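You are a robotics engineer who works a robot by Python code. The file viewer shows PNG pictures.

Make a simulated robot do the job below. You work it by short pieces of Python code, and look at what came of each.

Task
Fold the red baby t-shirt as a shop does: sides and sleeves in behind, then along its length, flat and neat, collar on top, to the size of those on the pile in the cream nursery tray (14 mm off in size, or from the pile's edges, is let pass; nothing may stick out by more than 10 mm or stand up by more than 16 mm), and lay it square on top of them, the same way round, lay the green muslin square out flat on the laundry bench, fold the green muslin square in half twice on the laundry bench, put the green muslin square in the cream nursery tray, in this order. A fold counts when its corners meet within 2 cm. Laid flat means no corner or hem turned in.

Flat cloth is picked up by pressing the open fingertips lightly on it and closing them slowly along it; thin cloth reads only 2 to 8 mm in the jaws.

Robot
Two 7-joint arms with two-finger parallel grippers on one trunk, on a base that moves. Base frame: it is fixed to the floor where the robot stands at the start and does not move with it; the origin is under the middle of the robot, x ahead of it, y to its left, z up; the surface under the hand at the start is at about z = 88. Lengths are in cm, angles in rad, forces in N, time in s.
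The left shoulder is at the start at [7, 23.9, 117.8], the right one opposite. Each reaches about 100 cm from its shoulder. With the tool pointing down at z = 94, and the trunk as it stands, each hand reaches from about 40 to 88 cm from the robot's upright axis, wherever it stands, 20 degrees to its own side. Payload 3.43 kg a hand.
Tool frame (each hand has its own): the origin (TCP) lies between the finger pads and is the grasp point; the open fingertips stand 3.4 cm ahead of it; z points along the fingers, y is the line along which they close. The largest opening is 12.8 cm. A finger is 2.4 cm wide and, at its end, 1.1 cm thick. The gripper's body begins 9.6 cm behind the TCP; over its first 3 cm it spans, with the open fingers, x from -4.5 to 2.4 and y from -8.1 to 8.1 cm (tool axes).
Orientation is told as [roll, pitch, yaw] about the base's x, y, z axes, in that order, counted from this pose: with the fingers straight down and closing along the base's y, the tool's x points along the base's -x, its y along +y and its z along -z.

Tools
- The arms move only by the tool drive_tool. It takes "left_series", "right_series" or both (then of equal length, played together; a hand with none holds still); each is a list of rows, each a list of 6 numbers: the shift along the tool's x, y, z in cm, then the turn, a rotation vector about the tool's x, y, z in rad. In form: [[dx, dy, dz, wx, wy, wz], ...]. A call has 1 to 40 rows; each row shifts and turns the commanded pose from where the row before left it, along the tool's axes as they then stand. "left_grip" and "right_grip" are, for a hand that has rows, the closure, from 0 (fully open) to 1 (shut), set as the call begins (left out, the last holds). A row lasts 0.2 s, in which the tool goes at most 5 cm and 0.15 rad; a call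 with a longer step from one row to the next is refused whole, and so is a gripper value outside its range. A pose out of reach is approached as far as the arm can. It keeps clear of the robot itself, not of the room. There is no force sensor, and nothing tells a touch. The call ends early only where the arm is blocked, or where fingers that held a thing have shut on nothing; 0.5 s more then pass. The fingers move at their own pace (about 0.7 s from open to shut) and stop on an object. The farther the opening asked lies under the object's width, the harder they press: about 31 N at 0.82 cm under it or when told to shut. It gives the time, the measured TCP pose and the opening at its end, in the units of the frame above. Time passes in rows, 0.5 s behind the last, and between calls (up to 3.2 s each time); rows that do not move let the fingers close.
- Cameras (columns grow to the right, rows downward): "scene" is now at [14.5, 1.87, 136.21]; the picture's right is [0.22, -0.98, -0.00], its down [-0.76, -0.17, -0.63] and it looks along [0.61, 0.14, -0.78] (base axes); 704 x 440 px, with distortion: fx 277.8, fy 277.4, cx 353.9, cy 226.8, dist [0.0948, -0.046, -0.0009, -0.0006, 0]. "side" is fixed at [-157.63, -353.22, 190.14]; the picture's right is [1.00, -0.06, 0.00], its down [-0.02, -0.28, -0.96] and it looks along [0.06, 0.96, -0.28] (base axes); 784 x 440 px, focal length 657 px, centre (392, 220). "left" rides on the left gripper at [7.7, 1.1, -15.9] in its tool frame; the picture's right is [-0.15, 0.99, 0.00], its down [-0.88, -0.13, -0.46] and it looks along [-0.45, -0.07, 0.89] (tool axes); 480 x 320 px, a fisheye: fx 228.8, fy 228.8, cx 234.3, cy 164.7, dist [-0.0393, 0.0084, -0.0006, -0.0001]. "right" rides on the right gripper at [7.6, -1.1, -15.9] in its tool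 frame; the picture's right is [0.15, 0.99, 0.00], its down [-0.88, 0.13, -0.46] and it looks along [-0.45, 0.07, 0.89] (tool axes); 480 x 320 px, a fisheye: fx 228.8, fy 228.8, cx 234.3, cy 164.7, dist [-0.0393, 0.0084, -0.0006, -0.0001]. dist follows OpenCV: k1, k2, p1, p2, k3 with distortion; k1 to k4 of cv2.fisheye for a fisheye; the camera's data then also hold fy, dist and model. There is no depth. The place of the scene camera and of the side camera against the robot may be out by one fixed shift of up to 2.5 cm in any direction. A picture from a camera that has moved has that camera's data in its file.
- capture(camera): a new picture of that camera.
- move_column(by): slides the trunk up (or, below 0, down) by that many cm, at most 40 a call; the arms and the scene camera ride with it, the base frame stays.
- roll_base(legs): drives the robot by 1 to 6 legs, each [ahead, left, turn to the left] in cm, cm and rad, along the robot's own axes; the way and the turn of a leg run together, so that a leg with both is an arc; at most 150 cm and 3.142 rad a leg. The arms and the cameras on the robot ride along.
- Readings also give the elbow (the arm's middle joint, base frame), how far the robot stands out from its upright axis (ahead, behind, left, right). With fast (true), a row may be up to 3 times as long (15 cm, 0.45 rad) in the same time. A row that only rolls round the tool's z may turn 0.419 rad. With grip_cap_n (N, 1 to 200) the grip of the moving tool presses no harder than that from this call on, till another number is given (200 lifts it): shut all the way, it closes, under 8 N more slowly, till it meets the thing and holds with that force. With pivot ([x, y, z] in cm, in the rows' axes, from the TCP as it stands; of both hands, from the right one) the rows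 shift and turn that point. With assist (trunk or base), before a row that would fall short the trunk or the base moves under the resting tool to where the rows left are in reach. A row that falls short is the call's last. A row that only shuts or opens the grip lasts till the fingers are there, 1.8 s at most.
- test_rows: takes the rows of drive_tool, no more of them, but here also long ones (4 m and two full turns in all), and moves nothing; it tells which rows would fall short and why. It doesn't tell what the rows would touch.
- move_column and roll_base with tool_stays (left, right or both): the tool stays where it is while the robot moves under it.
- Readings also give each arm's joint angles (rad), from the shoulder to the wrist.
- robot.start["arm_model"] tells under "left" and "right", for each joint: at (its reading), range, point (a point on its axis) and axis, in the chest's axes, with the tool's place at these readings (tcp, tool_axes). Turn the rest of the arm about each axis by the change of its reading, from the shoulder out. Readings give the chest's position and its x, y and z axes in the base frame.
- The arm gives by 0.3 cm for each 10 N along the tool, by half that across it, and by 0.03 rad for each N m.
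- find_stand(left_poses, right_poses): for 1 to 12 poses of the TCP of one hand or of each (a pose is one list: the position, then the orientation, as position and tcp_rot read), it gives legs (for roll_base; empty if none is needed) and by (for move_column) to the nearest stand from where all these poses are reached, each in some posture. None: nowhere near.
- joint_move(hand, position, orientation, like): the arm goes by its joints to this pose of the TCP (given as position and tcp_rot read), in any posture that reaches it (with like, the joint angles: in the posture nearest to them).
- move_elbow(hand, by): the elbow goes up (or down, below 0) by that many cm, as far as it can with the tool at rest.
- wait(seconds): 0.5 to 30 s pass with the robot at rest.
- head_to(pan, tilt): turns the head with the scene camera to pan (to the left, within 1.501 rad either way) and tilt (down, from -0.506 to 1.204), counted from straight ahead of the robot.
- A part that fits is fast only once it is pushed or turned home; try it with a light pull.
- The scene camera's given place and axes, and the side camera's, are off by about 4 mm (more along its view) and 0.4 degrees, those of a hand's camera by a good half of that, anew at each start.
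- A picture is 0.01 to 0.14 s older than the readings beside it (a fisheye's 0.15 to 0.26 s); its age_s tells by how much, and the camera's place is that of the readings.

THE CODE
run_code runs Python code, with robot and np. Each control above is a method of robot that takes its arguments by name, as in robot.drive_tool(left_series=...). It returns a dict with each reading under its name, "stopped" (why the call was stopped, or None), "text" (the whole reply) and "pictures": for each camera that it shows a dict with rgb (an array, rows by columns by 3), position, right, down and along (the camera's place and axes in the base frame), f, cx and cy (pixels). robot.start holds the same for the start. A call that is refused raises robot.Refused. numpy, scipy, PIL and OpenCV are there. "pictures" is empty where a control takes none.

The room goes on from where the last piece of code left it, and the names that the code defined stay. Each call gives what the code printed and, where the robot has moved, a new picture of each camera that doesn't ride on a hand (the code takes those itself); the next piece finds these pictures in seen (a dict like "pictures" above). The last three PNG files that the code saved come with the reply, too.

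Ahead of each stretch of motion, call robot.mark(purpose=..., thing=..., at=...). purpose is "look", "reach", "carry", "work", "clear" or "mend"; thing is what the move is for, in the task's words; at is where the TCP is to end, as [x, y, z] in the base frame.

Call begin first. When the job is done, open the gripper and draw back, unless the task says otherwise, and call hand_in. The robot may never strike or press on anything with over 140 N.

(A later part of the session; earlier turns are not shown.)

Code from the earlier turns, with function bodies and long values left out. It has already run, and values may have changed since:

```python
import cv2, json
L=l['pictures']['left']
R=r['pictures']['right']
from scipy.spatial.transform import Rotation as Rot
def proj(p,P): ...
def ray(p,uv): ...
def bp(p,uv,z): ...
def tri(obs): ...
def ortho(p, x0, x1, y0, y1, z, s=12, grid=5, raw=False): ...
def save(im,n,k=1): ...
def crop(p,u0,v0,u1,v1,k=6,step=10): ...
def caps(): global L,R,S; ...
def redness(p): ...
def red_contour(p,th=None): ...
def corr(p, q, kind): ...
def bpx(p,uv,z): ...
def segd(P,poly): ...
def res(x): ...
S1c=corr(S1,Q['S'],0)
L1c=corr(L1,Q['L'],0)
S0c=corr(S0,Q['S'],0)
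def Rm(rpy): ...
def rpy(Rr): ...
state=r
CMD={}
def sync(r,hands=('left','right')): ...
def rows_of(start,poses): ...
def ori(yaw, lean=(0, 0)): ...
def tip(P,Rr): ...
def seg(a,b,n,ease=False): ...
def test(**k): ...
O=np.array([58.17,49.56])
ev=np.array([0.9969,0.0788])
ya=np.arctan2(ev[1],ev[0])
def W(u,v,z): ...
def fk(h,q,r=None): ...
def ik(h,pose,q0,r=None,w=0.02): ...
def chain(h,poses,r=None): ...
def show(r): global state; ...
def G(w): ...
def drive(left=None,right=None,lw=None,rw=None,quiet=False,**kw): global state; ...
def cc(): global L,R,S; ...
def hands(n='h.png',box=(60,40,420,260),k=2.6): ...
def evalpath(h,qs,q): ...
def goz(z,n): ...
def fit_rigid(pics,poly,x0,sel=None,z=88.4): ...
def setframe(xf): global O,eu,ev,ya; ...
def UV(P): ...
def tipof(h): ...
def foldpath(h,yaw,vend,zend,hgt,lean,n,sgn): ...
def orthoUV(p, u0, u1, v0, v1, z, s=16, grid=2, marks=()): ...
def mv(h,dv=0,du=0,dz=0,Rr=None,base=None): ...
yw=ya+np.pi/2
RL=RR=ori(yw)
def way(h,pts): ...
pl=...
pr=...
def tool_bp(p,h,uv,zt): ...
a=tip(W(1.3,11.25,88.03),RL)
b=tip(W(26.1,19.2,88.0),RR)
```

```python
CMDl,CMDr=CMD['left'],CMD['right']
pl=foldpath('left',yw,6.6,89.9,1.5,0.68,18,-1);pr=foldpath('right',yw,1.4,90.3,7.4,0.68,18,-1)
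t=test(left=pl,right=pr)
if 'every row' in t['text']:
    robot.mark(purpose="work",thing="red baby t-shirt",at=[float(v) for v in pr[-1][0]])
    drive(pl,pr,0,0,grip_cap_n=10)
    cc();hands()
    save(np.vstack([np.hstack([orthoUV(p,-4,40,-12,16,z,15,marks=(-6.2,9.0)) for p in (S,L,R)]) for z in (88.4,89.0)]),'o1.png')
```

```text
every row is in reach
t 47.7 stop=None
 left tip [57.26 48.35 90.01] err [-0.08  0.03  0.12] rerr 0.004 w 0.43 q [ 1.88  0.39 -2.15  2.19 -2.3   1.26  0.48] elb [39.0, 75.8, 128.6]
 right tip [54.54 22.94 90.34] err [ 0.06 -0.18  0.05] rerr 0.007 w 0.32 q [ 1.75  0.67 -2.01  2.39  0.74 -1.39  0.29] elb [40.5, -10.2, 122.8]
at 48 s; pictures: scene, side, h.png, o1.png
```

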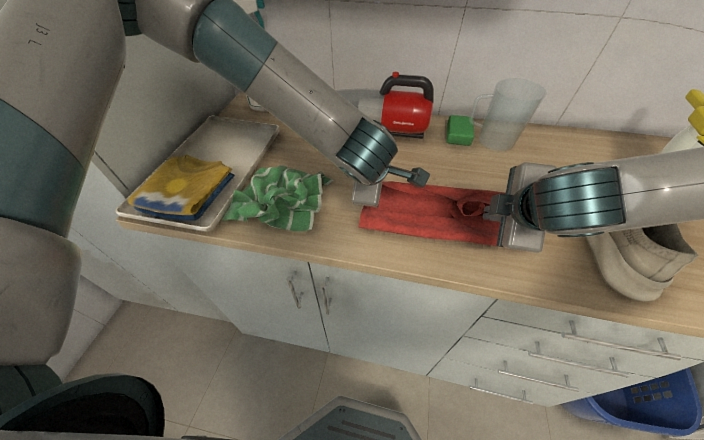

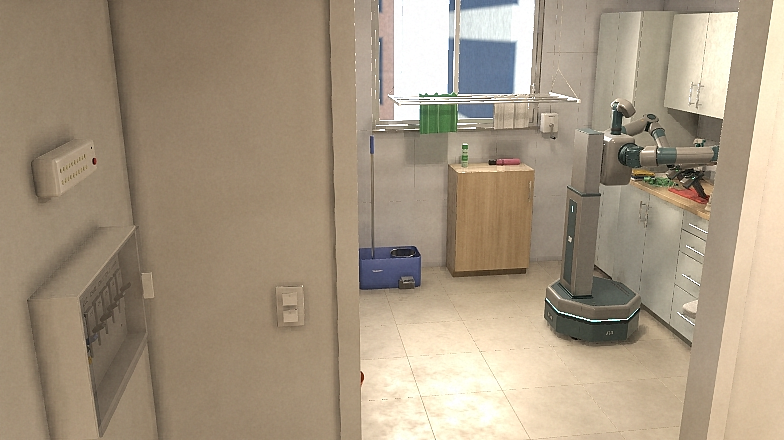

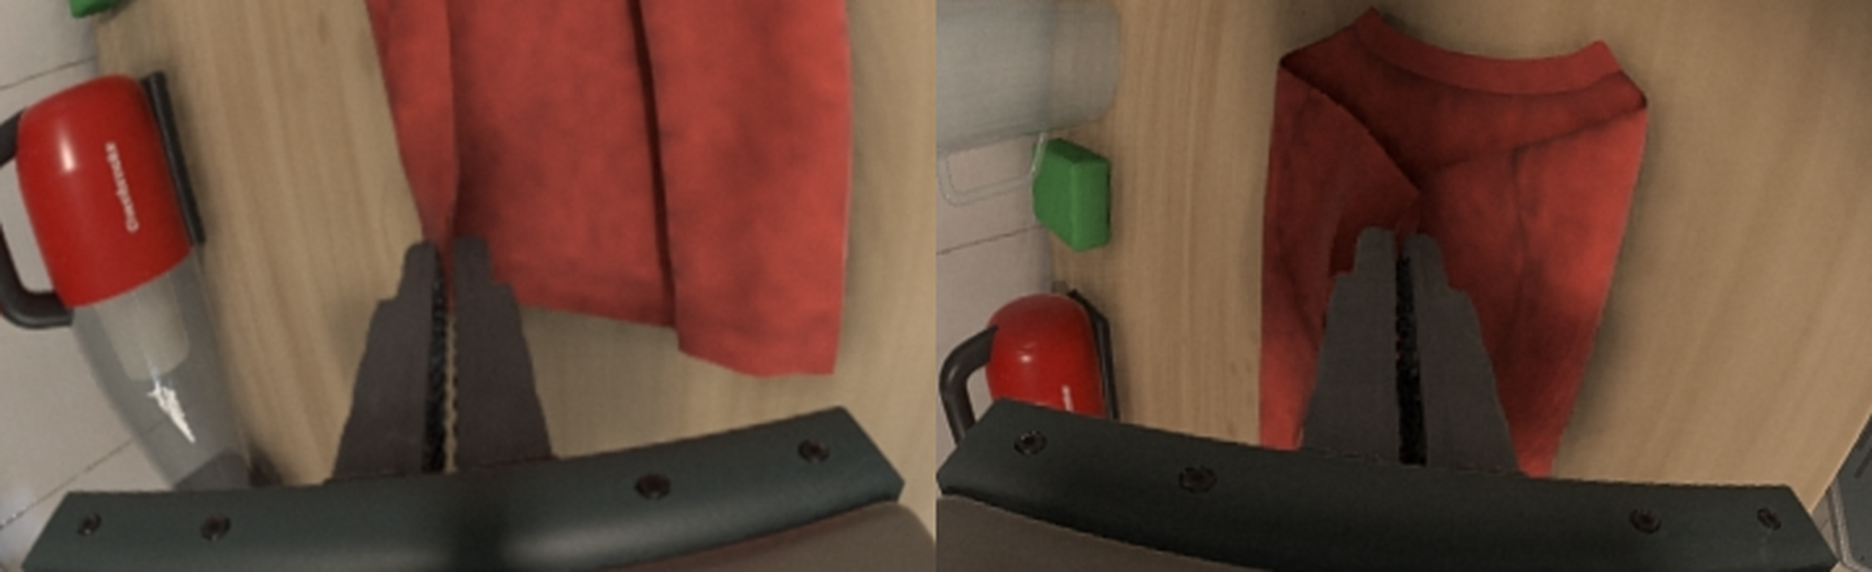

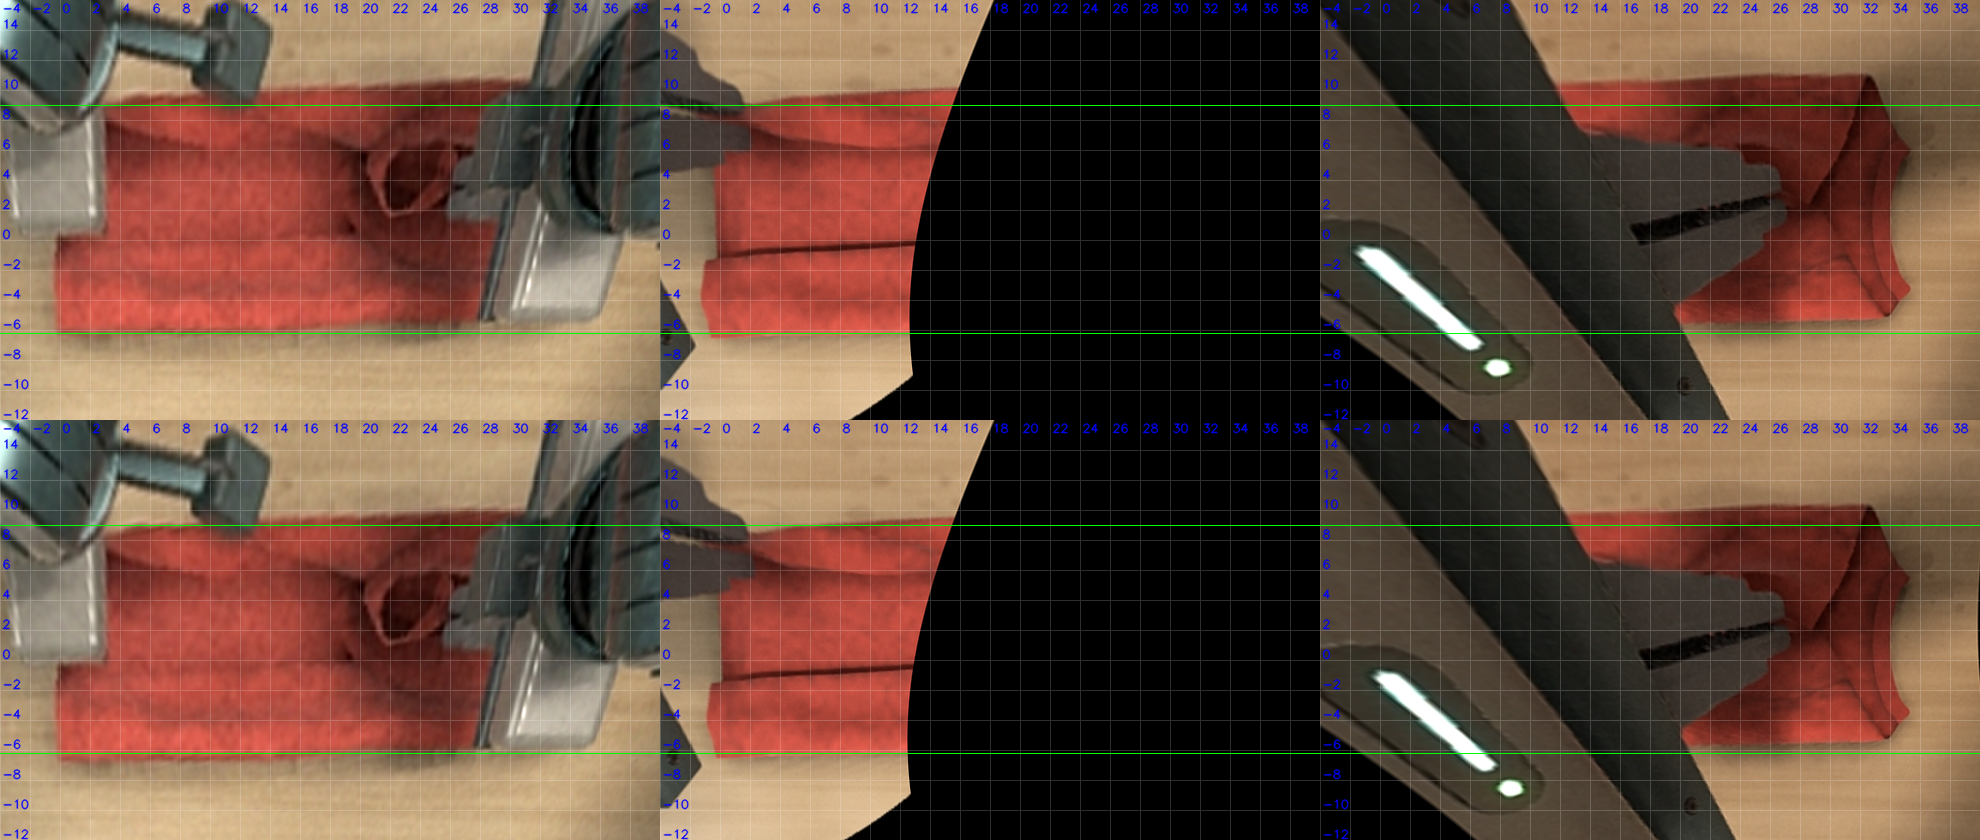

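```python
drive(seg(CMD['left'],mv('left',-0.1),2),seg(CMD['right'],mv('right',-0.6),2),quiet=True)
robot.mark(purpose="clear",thing="red baby t-shirt",at=[float(v) for v in mv('right',-6)[0]])
drive(seg(CMD['left'],mv('left',-0.3,0,0.4),3),seg(CMD['right'],mv('right',-0.3,0,0.4),3),2.2,2.2,quiet=True)
a1=mv('left',-5.5,0,-0.8,ori(yw,-0.2*ev));b1=mv('right',-6.0,0,-0.7,ori(yw,-0.2*ev))
a2=mv('left',-0.5,0,3.2,RL,a1);b2=mv('right',-0.5,0,3,RR,b1)
drive(way('left',[(a1,9),(a2,3)]),way('right',[(b1,9),(b2,3)]))
cc();hands(box=(60,0,480,240),k=2.2)
save(np.hstack([orthoUV(p,-4,40,-12,16,89,15,marks=(-6.2,9.0)) for p in (S,L,R)]),'o1.png')
save(crop(S,340,160,560,280,6),'a.png')
```

```text
t 53.1 stop=None
 left tip [50.82 47.77 92.81] err [-0.14  0.05  0.11] rerr 0.006 w 2.23 q [ 1.94  0.43 -2.01  1.87 -1.32  1.21 -0.22] elb [37.6, 77.1, 131.1]
 right tip [47.25 22.19 93.1 ] err [ 0.13 -0.22  0.1 ] rerr 0.009 w 2.21 q [ 1.9   0.66 -1.92  2.11  1.72 -1.33 -0.21] elb [39.7, -9.7, 128.2]
at 53 s; pictures: scene, side, h.png, o1.png, a.png
```

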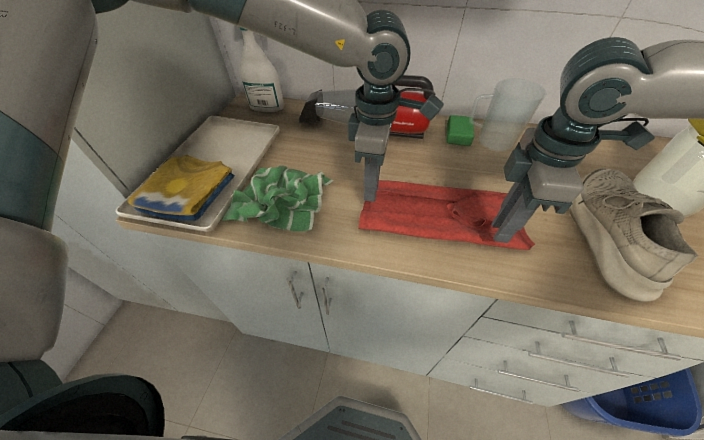

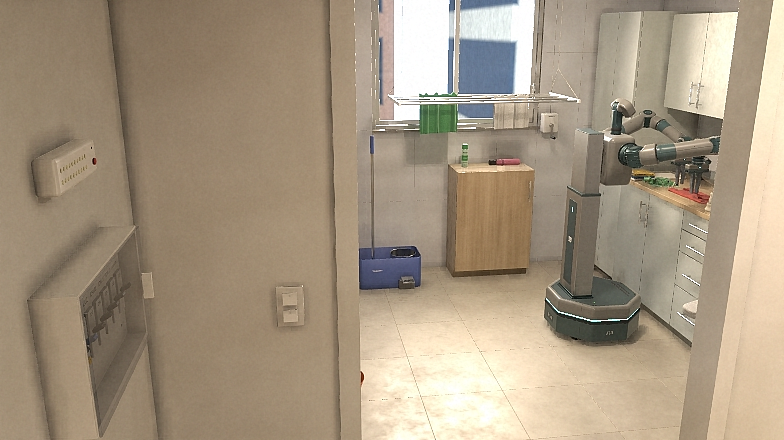

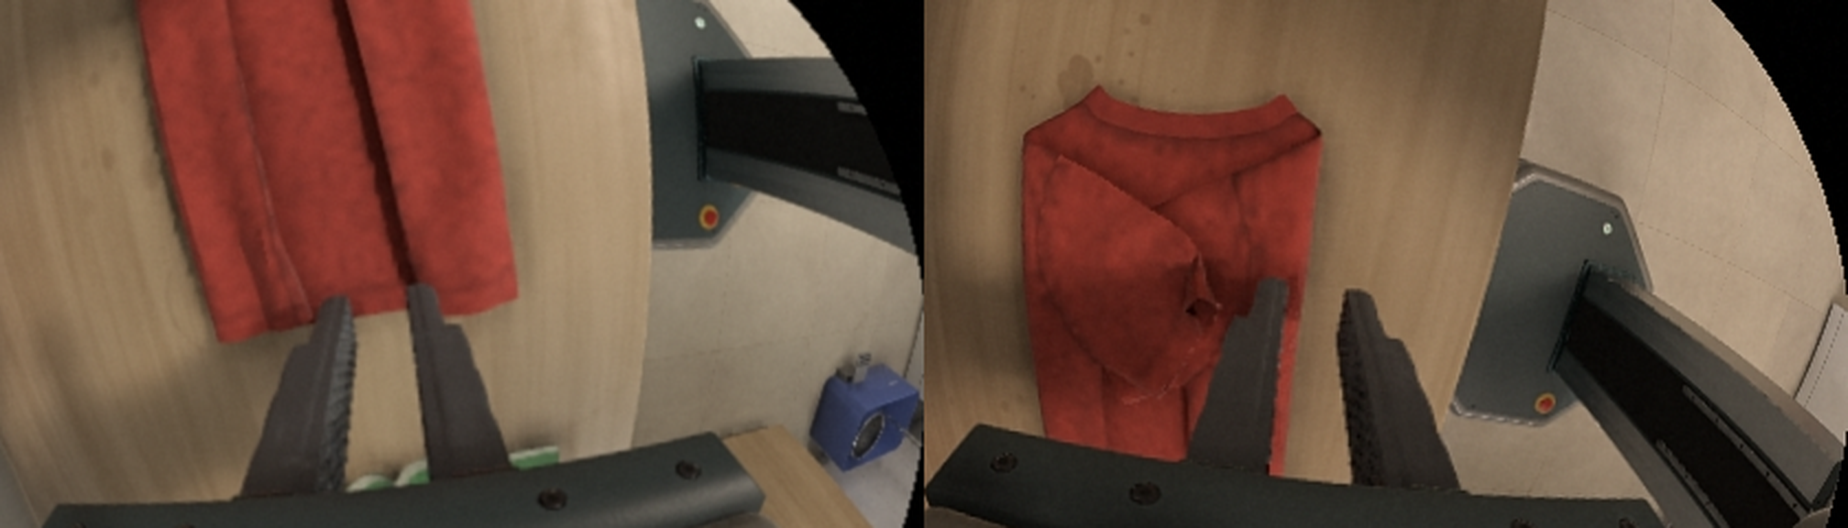

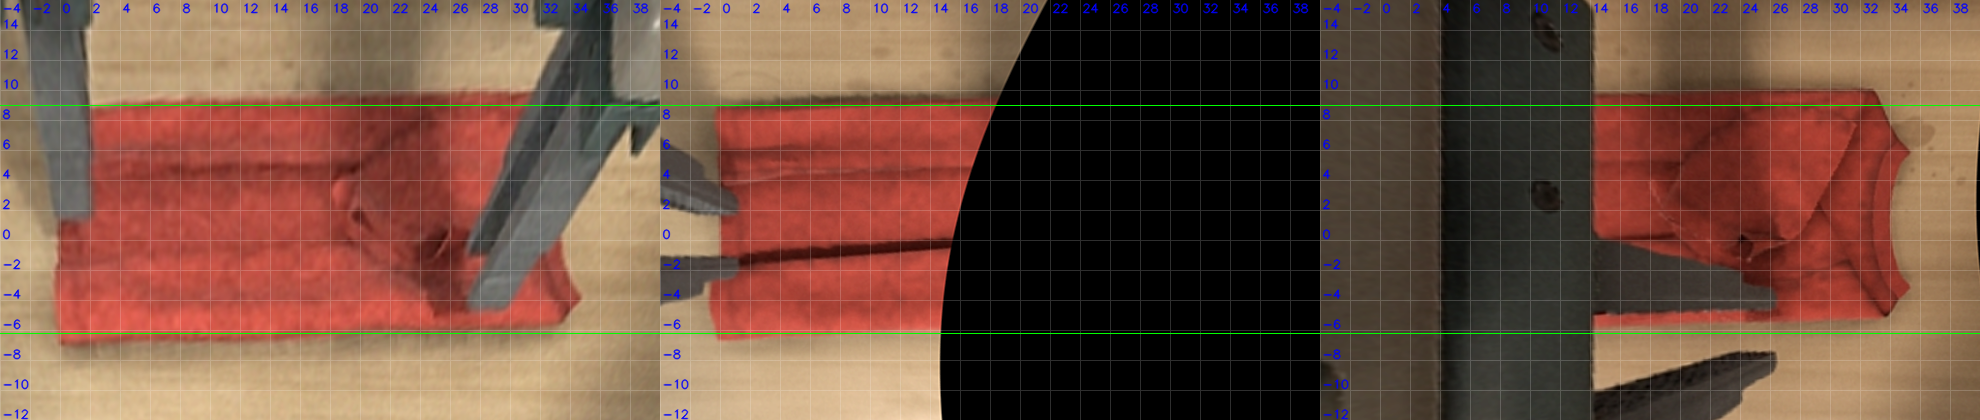

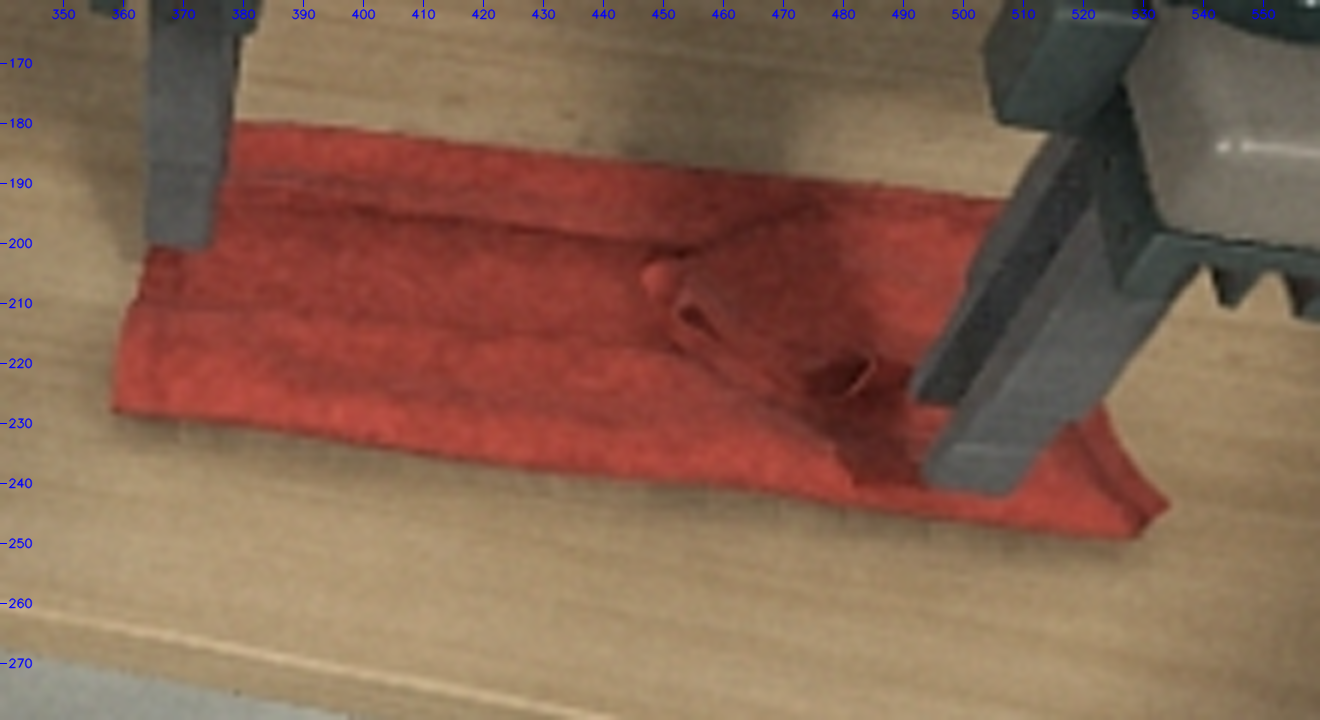

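```python
save(np.hstack([crop(R,130,60,230,200,8),crop(S,435,190,515,250,10)[:600].repeat(1,0) if False else cv2.resize(crop(S,435,190,515,250,10),(1493,1120))]),'a.png')
X=tri([(S,(483,219.5)),(R,(184.5,140))]);print(X,UV(X[0]))
```

```text
(array([52.35, 24.09, 90.43]), [array([-0.3, -0.4]), array([ 0.7, -0.6])]) [24.952 -0.643]
at 53 s; pictures: none, as the robot has not moved
```

View /workdir/runs/start0/a.png

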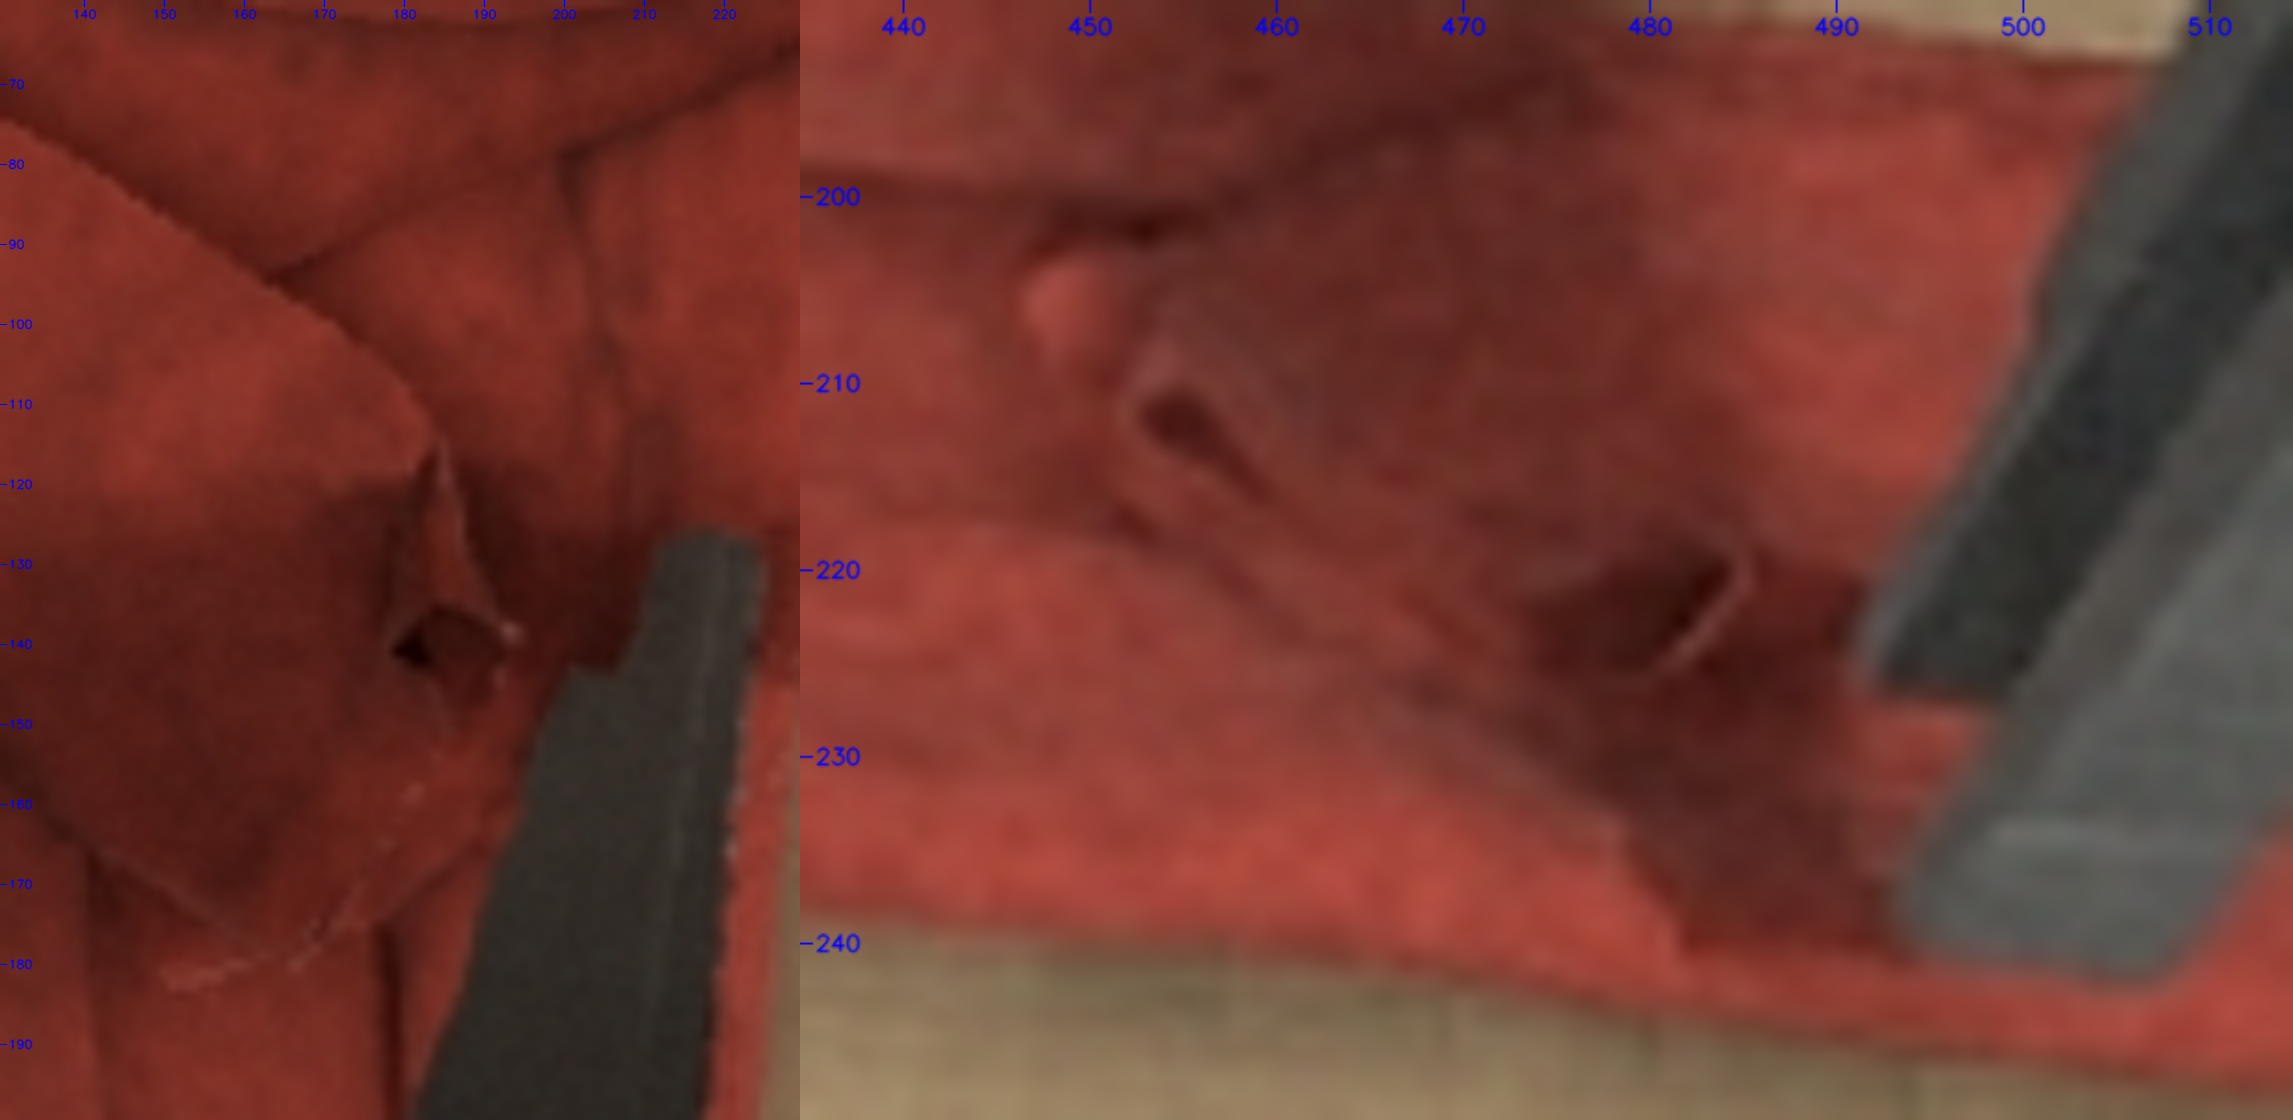

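```python
robot.mark(purpose="work",thing="red baby t-shirt",at=[float(v) for v in tip(W(25.4,-1.5,89.1),RR)[0]])
pl=way('left',[(tip(W(1.3,6.2,91.2),RL),4),(tip(W(1.3,5.7,88.8),RL),4),(tip(W(1.3,5.1,88.75),RL),3),(tip(W(1.3,4.8,91.5),RL),2)])
pr=way('right',[(tip(W(25.6,1.2,91.8),RR),4),(tip(W(25.5,0.0,89.15),RR),4),(tip(W(25.3,-1.7,89.1),RR),3),(tip(W(25.3,-2.8,91.5),RR),2)])
drive(pl,pr,0.6,0.6,quiet=True)
robot.mark(purpose="reach",thing="red baby t-shirt",at=[float(v) for v in W(1.5,7.5,92)])
pl=way('left',[(tip([56,60,99],ori(0.35)),12)]);pr=way('right',[(tip(W(21,1,98),ori(0.6)),12)])
t=test(left=pl,right=pr)
drive(pl,pr,4.0,4.0)
cc();hands(box=(0,0,480,240),k=2)
save(np.hstack([orthoUV(p,-4,40,-12,16,89,15,marks=(-6.2,9.0)) for p in (S,L,R)]),'o1.png')
save(np.hstack([ortho(L,30,60,76,106,z,24,grid=2) for z in (91,92)]),'a.png')
```

```text
every row is in reach
t 59.4 stop=None
 left tip [55.84 60.13 99.11] err [-0.15  0.13  0.11] rerr 0.004 w 4.00 q [ 1.94  0.65 -1.9   1.72 -1.29  1.44 -1.86] elb [33.0, 85.2, 130.0]
 right tip [53.66 28.07 98.07] err [ 0.04 -0.1   0.07] rerr 0.006 w 3.94 q [ 1.97  0.49 -1.93  1.83  1.87 -1.34  0.72] elb [41.7, -3.0, 132.2]
at 59 s; pictures: scene, side, h.png, o1.png, a.png
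```

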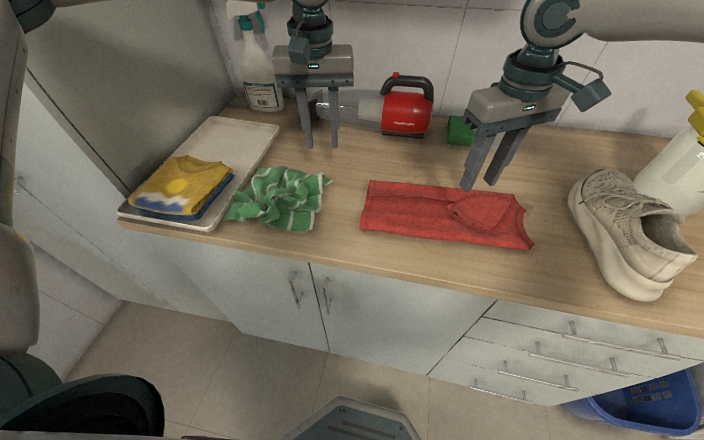

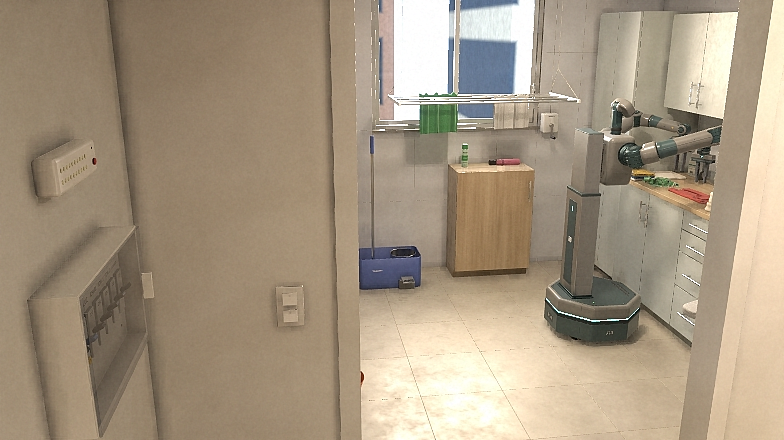

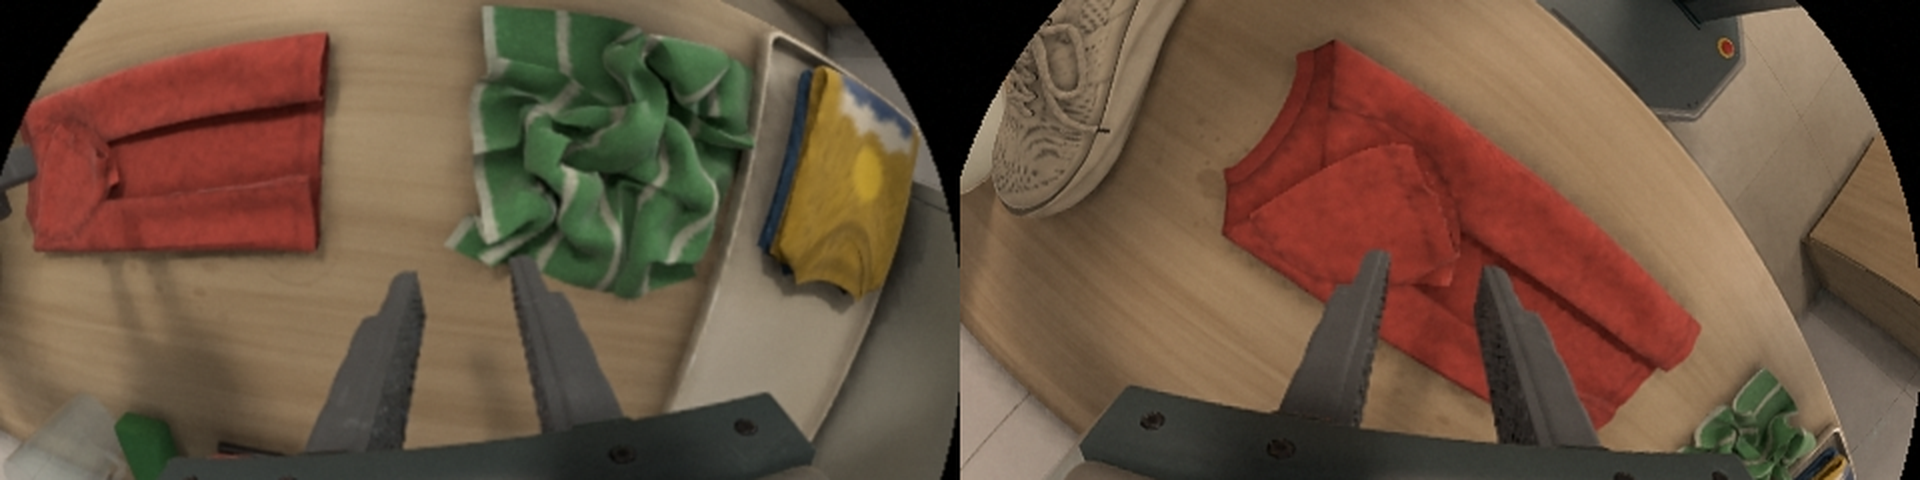

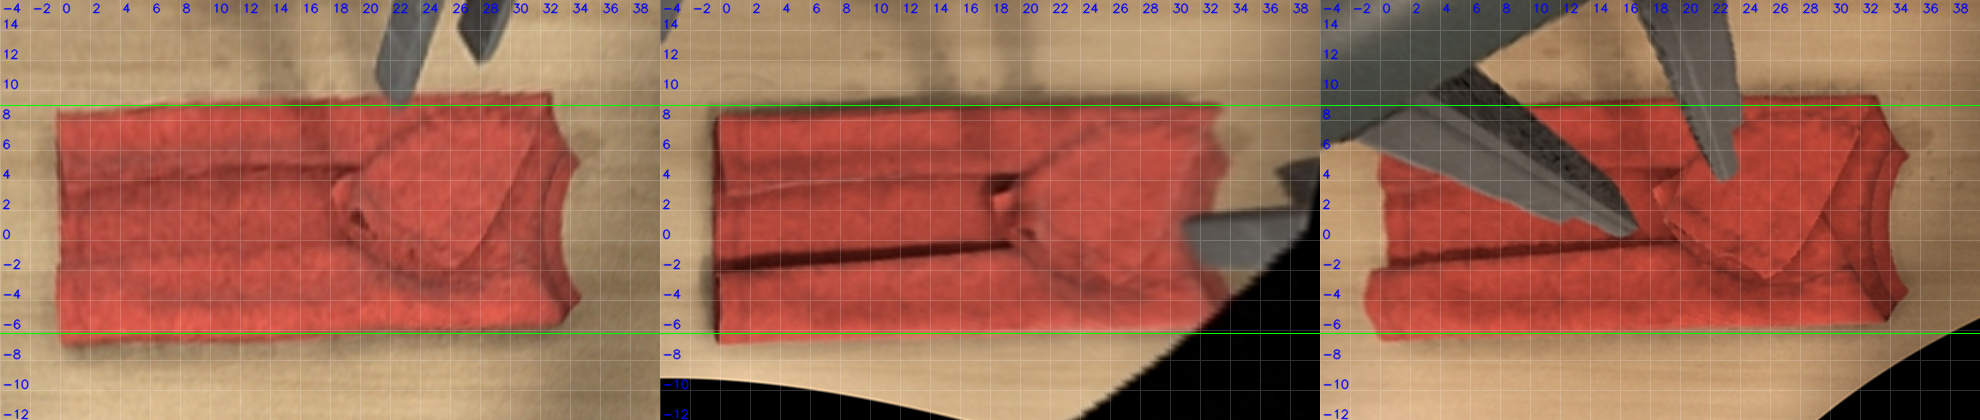

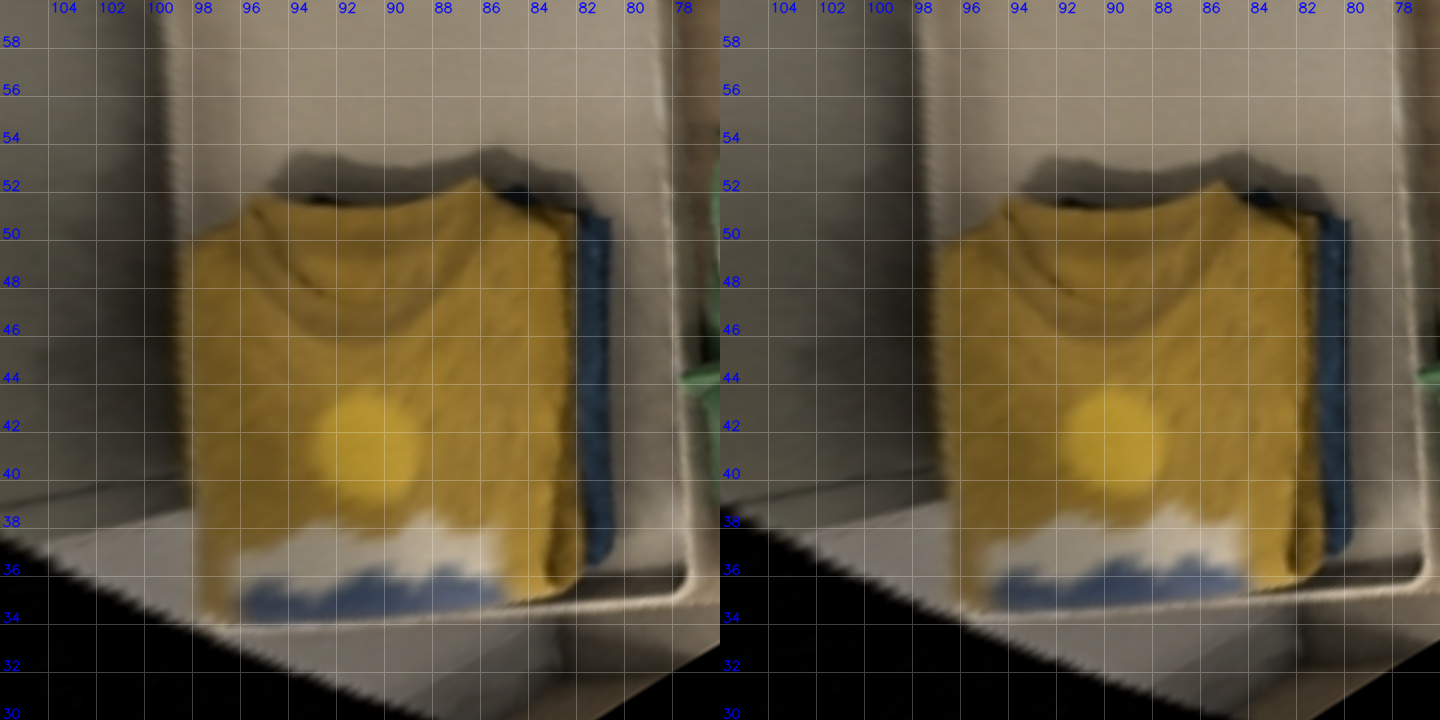

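```python
L2=L;S2=S;R2=R
print('sun',tri([(S1c,(176.5,185.3)),(L1c,(416.5,78)),(L2,proj(L2,[41.5,89.5,92]))]))
print('colR',tri([(S1c,(220.5,161)),(L1c,(402,118)),(L2,proj(L2,[52.4,85.1,92]))]))
print('colL',tri([(S1c,(186.5,154.5)),(L1c,(424,116.5)),(L2,proj(L2,[51.7,94.1,92]))]))
setframe([*W(0,0.9,0)[:2],0.125])
fr0=np.r_[O,ya]
def FW(fr,u,v,z): c,s=np.cos(fr[2]),np.sin(fr[2]);return np.array([fr[0]+u*s+v*c,fr[1]-u*c+v*s,z])
def hempose(fr,sg,u,z,lean=0,tl=0.14,vv=6.0):
    c,s=np.cos(fr[2]),np.sin(fr[2]);e_v=np.array([c,s]);e_u=np.array([s,-c])
    Rr=Rot.from_rotvec(np.cross([0,0,1.],np.r_[lean*e_u,0])).as_matrix()@ori(fr[2],sg*tl*e_v)
    return tip(FW(fr,u,sg*vv,z),Rr)
yaF=np.pi/2+0.073;ec=np.array([39.7-0.075*38,38.]);frF=np.r_[ec-21.1*np.array([np.sin(yaF),-np.cos(yaF)]),yaF]
print(frF)
def fake(xb,yb,hd=0.07,zc=117.78):
    return {'chest position':[xb+.5,yb,zc],'chest axes':[[np.cos(hd),np.sin(hd),0],[-np.sin(hd),np.cos(hd),0],[0,0,1]]}
frM=np.r_[FW(frF,19,0,0)[:2],yaF]
for xb in (-17,):
  fk_=fake(xb,37)
  for h,sg in (('left',1),('right',-1)):
    ps=[hempose(fr0,sg,2.5,88.5),hempose(frM,sg,4,89.5),hempose(frF,sg,9,99),hempose(frF,sg,17.5,102,0.3),hempose(frF,sg,31,91,0.68)]
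    if h=='left':
        nb=np.array([np.cos(.073),np.sin(.073)])
        ps+=[tip(FW(frF,20,0,89),ori(.073-np.pi/2,-1.1*nb)),tip([38,50,109],ori(.073,-0.1*nb)),tip([50,89.5,108],ori(.073+np.pi/2,-0.2*nb)),tip([37.5,89,94],ori(.073+np.pi/2,-1.1*nb))]
        ps.insert(5,tip(FW(frF,20,0,95),ori(.073,-0.5*nb)))
    chain(h,ps,fk_)
```

```text
sun (array([41.4 , 89.07, 91.97]), [array([-1.1, -0.5]), array([0.2, 0.8]), array([-1.3, -1.6])])
colR (array([52.38, 85.83, 91.01]), [array([-0.5, -0.2]), array([0.1, 0.8]), array([-0.6, -1.4])])
colL (array([51.51, 94.24, 91.62]), [array([-1. , -0.6]), array([-0.2,  0.9]), array([-0.5, -1.6])])
[15.806 36.461  1.644]
left [58.3 47.4 91.9] [ 1.61  0.03 -1.85  0.67 -1.24  1.55 -2.48] 0.0 elb [ 31.  63. 119.] wr [ 62.  48. 115.]
left [38.3 44.6 92.9] [ 1.78  0.41 -1.9   1.86 -1.42  1.15 -0.18] 0.0 elb [ 27.  79. 125.] wr [ 38.  48. 116.]
left [ 24.3  43.6 102.4] [ 1.99  0.45 -1.8   2.26 -1.32  1.17  0.17] 0.0 elb [ 24.  80. 134.] wr [ 24.  47. 126.]
left [ 33.8  44.3 105.2] [ 1.85  0.42 -1.71  1.75 -0.99  1.46 -0.27] 0.0 elb [ 26.  79. 129.] wr [ 40.  48. 128.]
left [48.4 45.3 93.6] [ 1.53  0.01 -1.74  0.53 -0.96  1.95 -0.93] 0.0 elb [ 31.  61. 115.] wr [ 63.  50. 112.]
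left [34.1 37.8 98. ] [ 1.71  0.2  -1.69  2.17 -1.96  1.62 -1.15] 0.0 elb [ 30.  70. 124.] wr [ 23.  37. 119.]
left [32.7 37.7 90.5] [ 1.9  -0.33 -2.41  2.3  -2.42  1.72 -1.83] 0.0 elb [ 28.  48. 128.] wr [ 12.  36. 101.]
left [ 37.7  50.  112.4] [ 2.04  0.49 -1.7   1.86 -1.25  1.53 -1.8 ] 0.0 elb [ 22.  81. 135.] wr [ 35.  50. 136.]
left [ 49.3  89.5 111.3] [ 2.02  0.93 -1.87  1.31 -1.4   1.52 -1.21] 0.0 elb [ 12.  96. 129.] wr [ 45.  89. 134.]
left [34.5 88.8 95.5] [ 2.24  1.68 -2.55  2.3  -2.84  0.7  -0.32] 0.64 elb [-15. 104. 114.] wr [ 14.  88. 107.]
right [45.4 45.8 91.9] [ 1.81  0.12 -1.99  1.55  1.69 -1.16  1.33] 0.0 elb [ 34.  15. 127.] wr [ 42.  45. 115.]
right [39.2 31.7 92.9] [ 1.78  0.54 -1.9   1.91  1.71 -1.17 -0.26] 0.0 elb [ 31.  -3. 125.] wr [ 39.  28. 116.]
right [ 25.3  30.7 102.4] [ 2.    0.61 -1.81  2.33  1.83 -1.2   0.08] 0.0 elb [ 27.  -6. 133.] wr [ 25.  27. 126.]
right [ 34.7  31.4 105.2] [ 1.87  0.54 -1.73  1.8   2.15 -1.48 -0.35] 0.0 elb [ 30.  -3. 129.] wr [ 42.  29. 128.]
right [49.3 32.4 93.6] [ 1.54  0.13 -1.77  0.66  2.19 -1.94 -0.95] 0.0 elb [ 35.  14. 116.] wr [ 64.  30. 112.]
at 59 s; pictures: none, as the robot has not moved
```

```python
robot.mark(purpose="reach",thing="red baby t-shirt",at=[float(v) for v in hempose(fr0,1,2.6,88.5)[0]])
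r=robot.roll_base(legs=[[-8.5,3.5,0.0]]);sync(r);show(r);print(r['robot x, y, heading'])
cc()
save(np.hstack([orthoUV(p,-4,40,-14,14,88.6,15,marks=(-7.6,7.6)) for p in (S,L,R)]),'o1.png')
pl=way('left',[(hempose(fr0,1,2.6,92),9)]);pr=way('right',[(hempose(fr0,-1,2.6,92),9)])
t=test(left=pl+[hempose(fr0,1,2.6,88.4)],right=pr+[hempose(fr0,-1,2.6,88.4)])
```

```text
t 61.4 stop=None
 left tip [47.15 63.1  99.13] err [0. 0. 0.] rerr 0.000 w 4.00 q [ 1.94  0.65 -1.9   1.72 -1.29  1.43 -1.86] elb [24.2, 88.2, 130.0]
 right tip [45.02 31.01 98.05] err [0. 0. 0.] rerr 0.000 w 3.94 q [ 1.97  0.49 -1.93  1.83  1.87 -1.34  0.72] elb [33.0, -0.1, 132.2]
[-13.35, 38.36, 0.07]
every row is in reach
at 61 s; pictures: scene, side, o1.png
```

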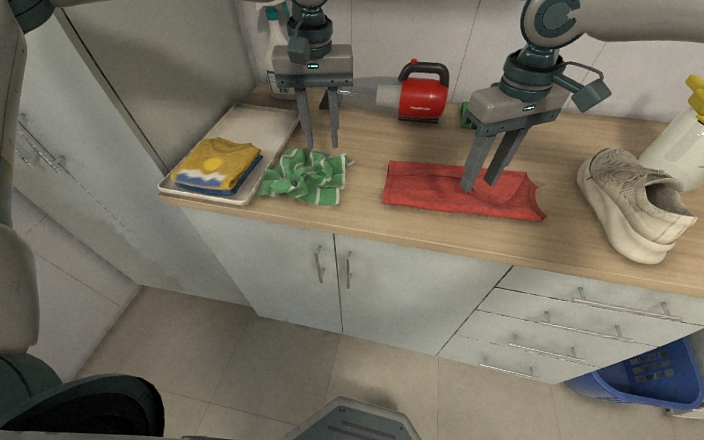

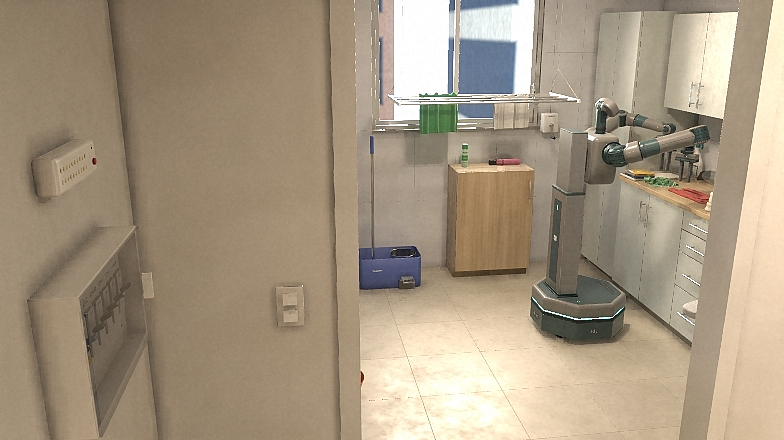

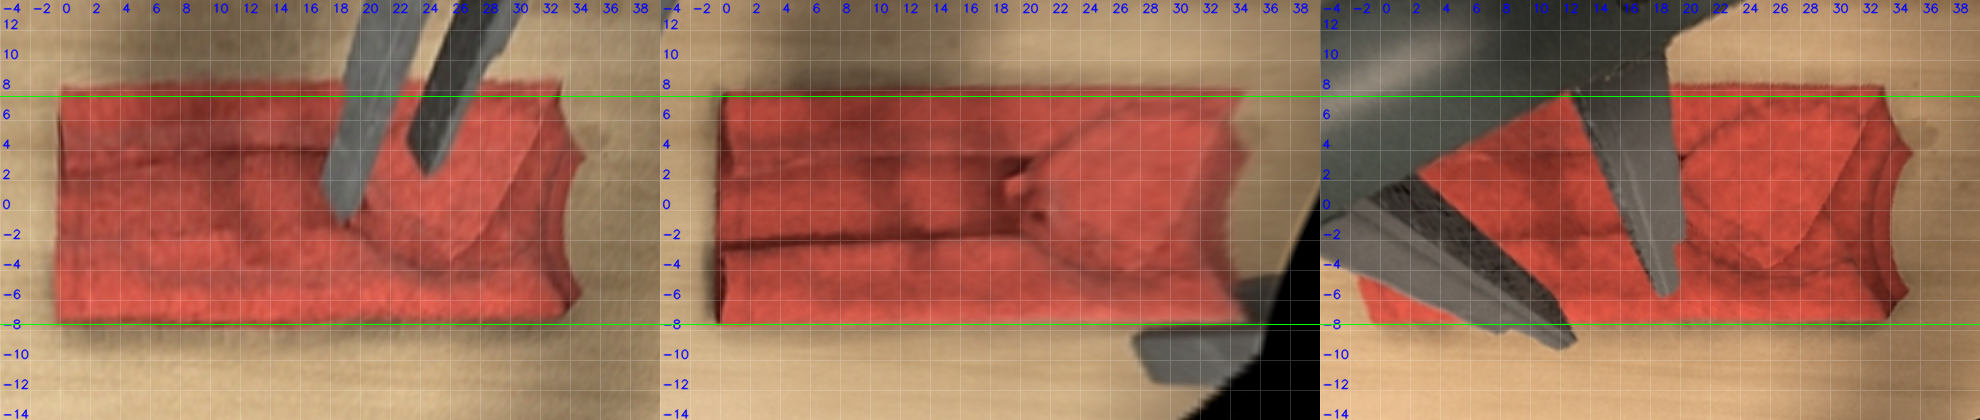

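```python
drive(pl,pr,quiet=True)
a=hempose(fr0,1,2.65,88.5);b=hempose(fr0,-1,2.55,88.5)
drive(way('left',[(a,5)]),way('right',[(b,5)]))
cc();hands(box=(100,40,380,220),k=3.3)
```

```text
t 66.9 stop=None
 left tip [57.87 47.16 88.6 ] err [ 0.04 -0.02  0.1 ] rerr 0.003 w 4.00 q [ 1.66  0.13 -1.86  0.98 -1.23  1.48 -2.28] elb [34.5, 67.9, 121.0]
 right tip [45.87 45.71 88.6 ] err [-0.04 -0.1   0.1 ] rerr 0.003 w 3.94 q [ 1.86  0.15 -2.01  1.72  1.66 -1.13  1.46] elb [36.9, 14.3, 128.7]
at 67 s; pictures: scene, side, h.png
```

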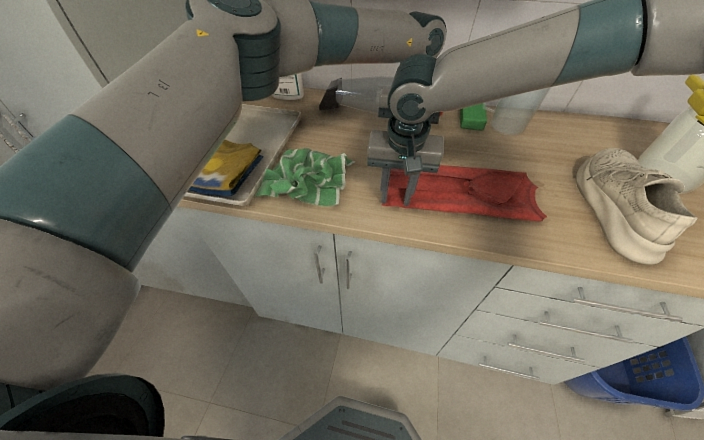

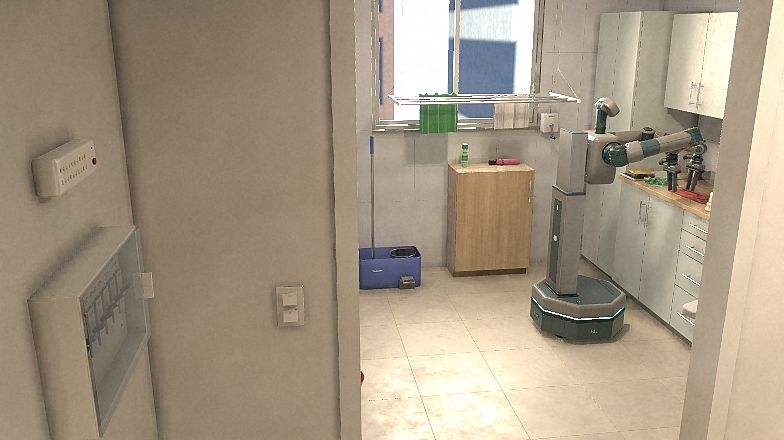

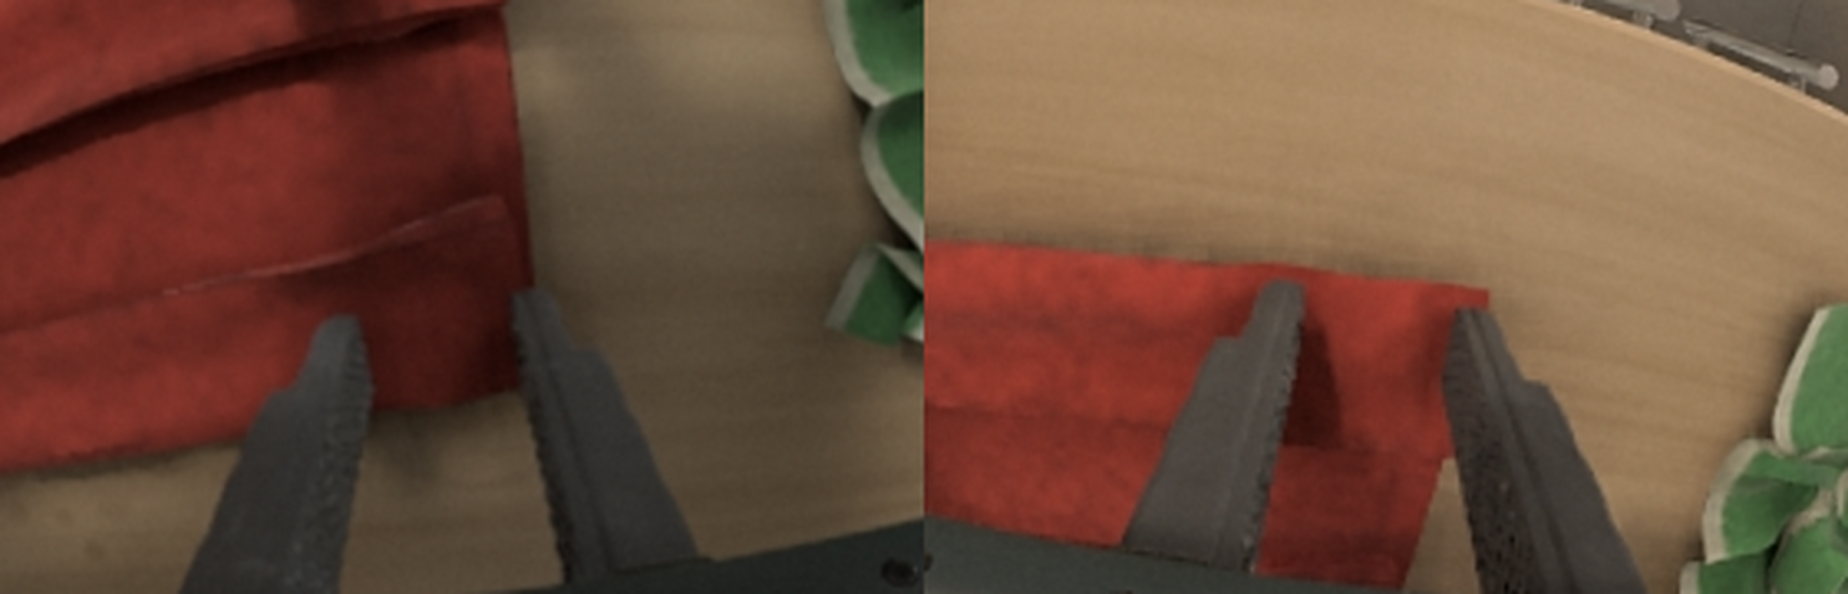

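```python
a=hempose(fr0,1,2.65,88.33);b=hempose(fr0,-1,2.55,88.33)
robot.mark(purpose="work",thing="red baby t-shirt",at=[float(v) for v in a[0]])
drive([a],[b])
drive([a]*9,[b]*9,0,0,grip_cap_n=7)
cc();hands(box=(100,20,380,200),k=3.3)
save(np.hstack([orthoUV(p,-4,40,-14,14,88.6,15,marks=(-7.6,7.6)) for p in (S,L,R)]),'o1.png')
```

```text
t 67.4 stop=None
 left tip [57.88 47.15 88.57] err [ 0.05 -0.03  0.24] rerr 0.003 w 4.00 q [ 1.66  0.13 -1.86  0.98 -1.23  1.48 -2.28] elb [34.5, 67.8, 120.9]
 right tip [45.91 45.73 88.48] err [ 0.   -0.08  0.15] rerr 0.003 w 3.94 q [ 1.85  0.14 -2.01  1.71  1.66 -1.13  1.46] elb [37.0, 14.3, 128.5]
t 71.7 stop=None
 left tip [57.88 47.13 88.58] err [ 0.04 -0.05  0.25] rerr 0.003 w 0.94 q [ 1.66  0.13 -1.86  0.98 -1.23  1.48 -2.28] elb [34.5, 67.9, 120.9]
 right tip [45.91 45.7  88.48] err [ 0.   -0.09  0.15] rerr 0.003 w 0.72 q [ 1.85  0.14 -2.01  1.71  1.66 -1.13  1.46] elb [37.0, 14.4, 128.5]
at 72 s; pictures: scene, side, h.png, o1.png
```

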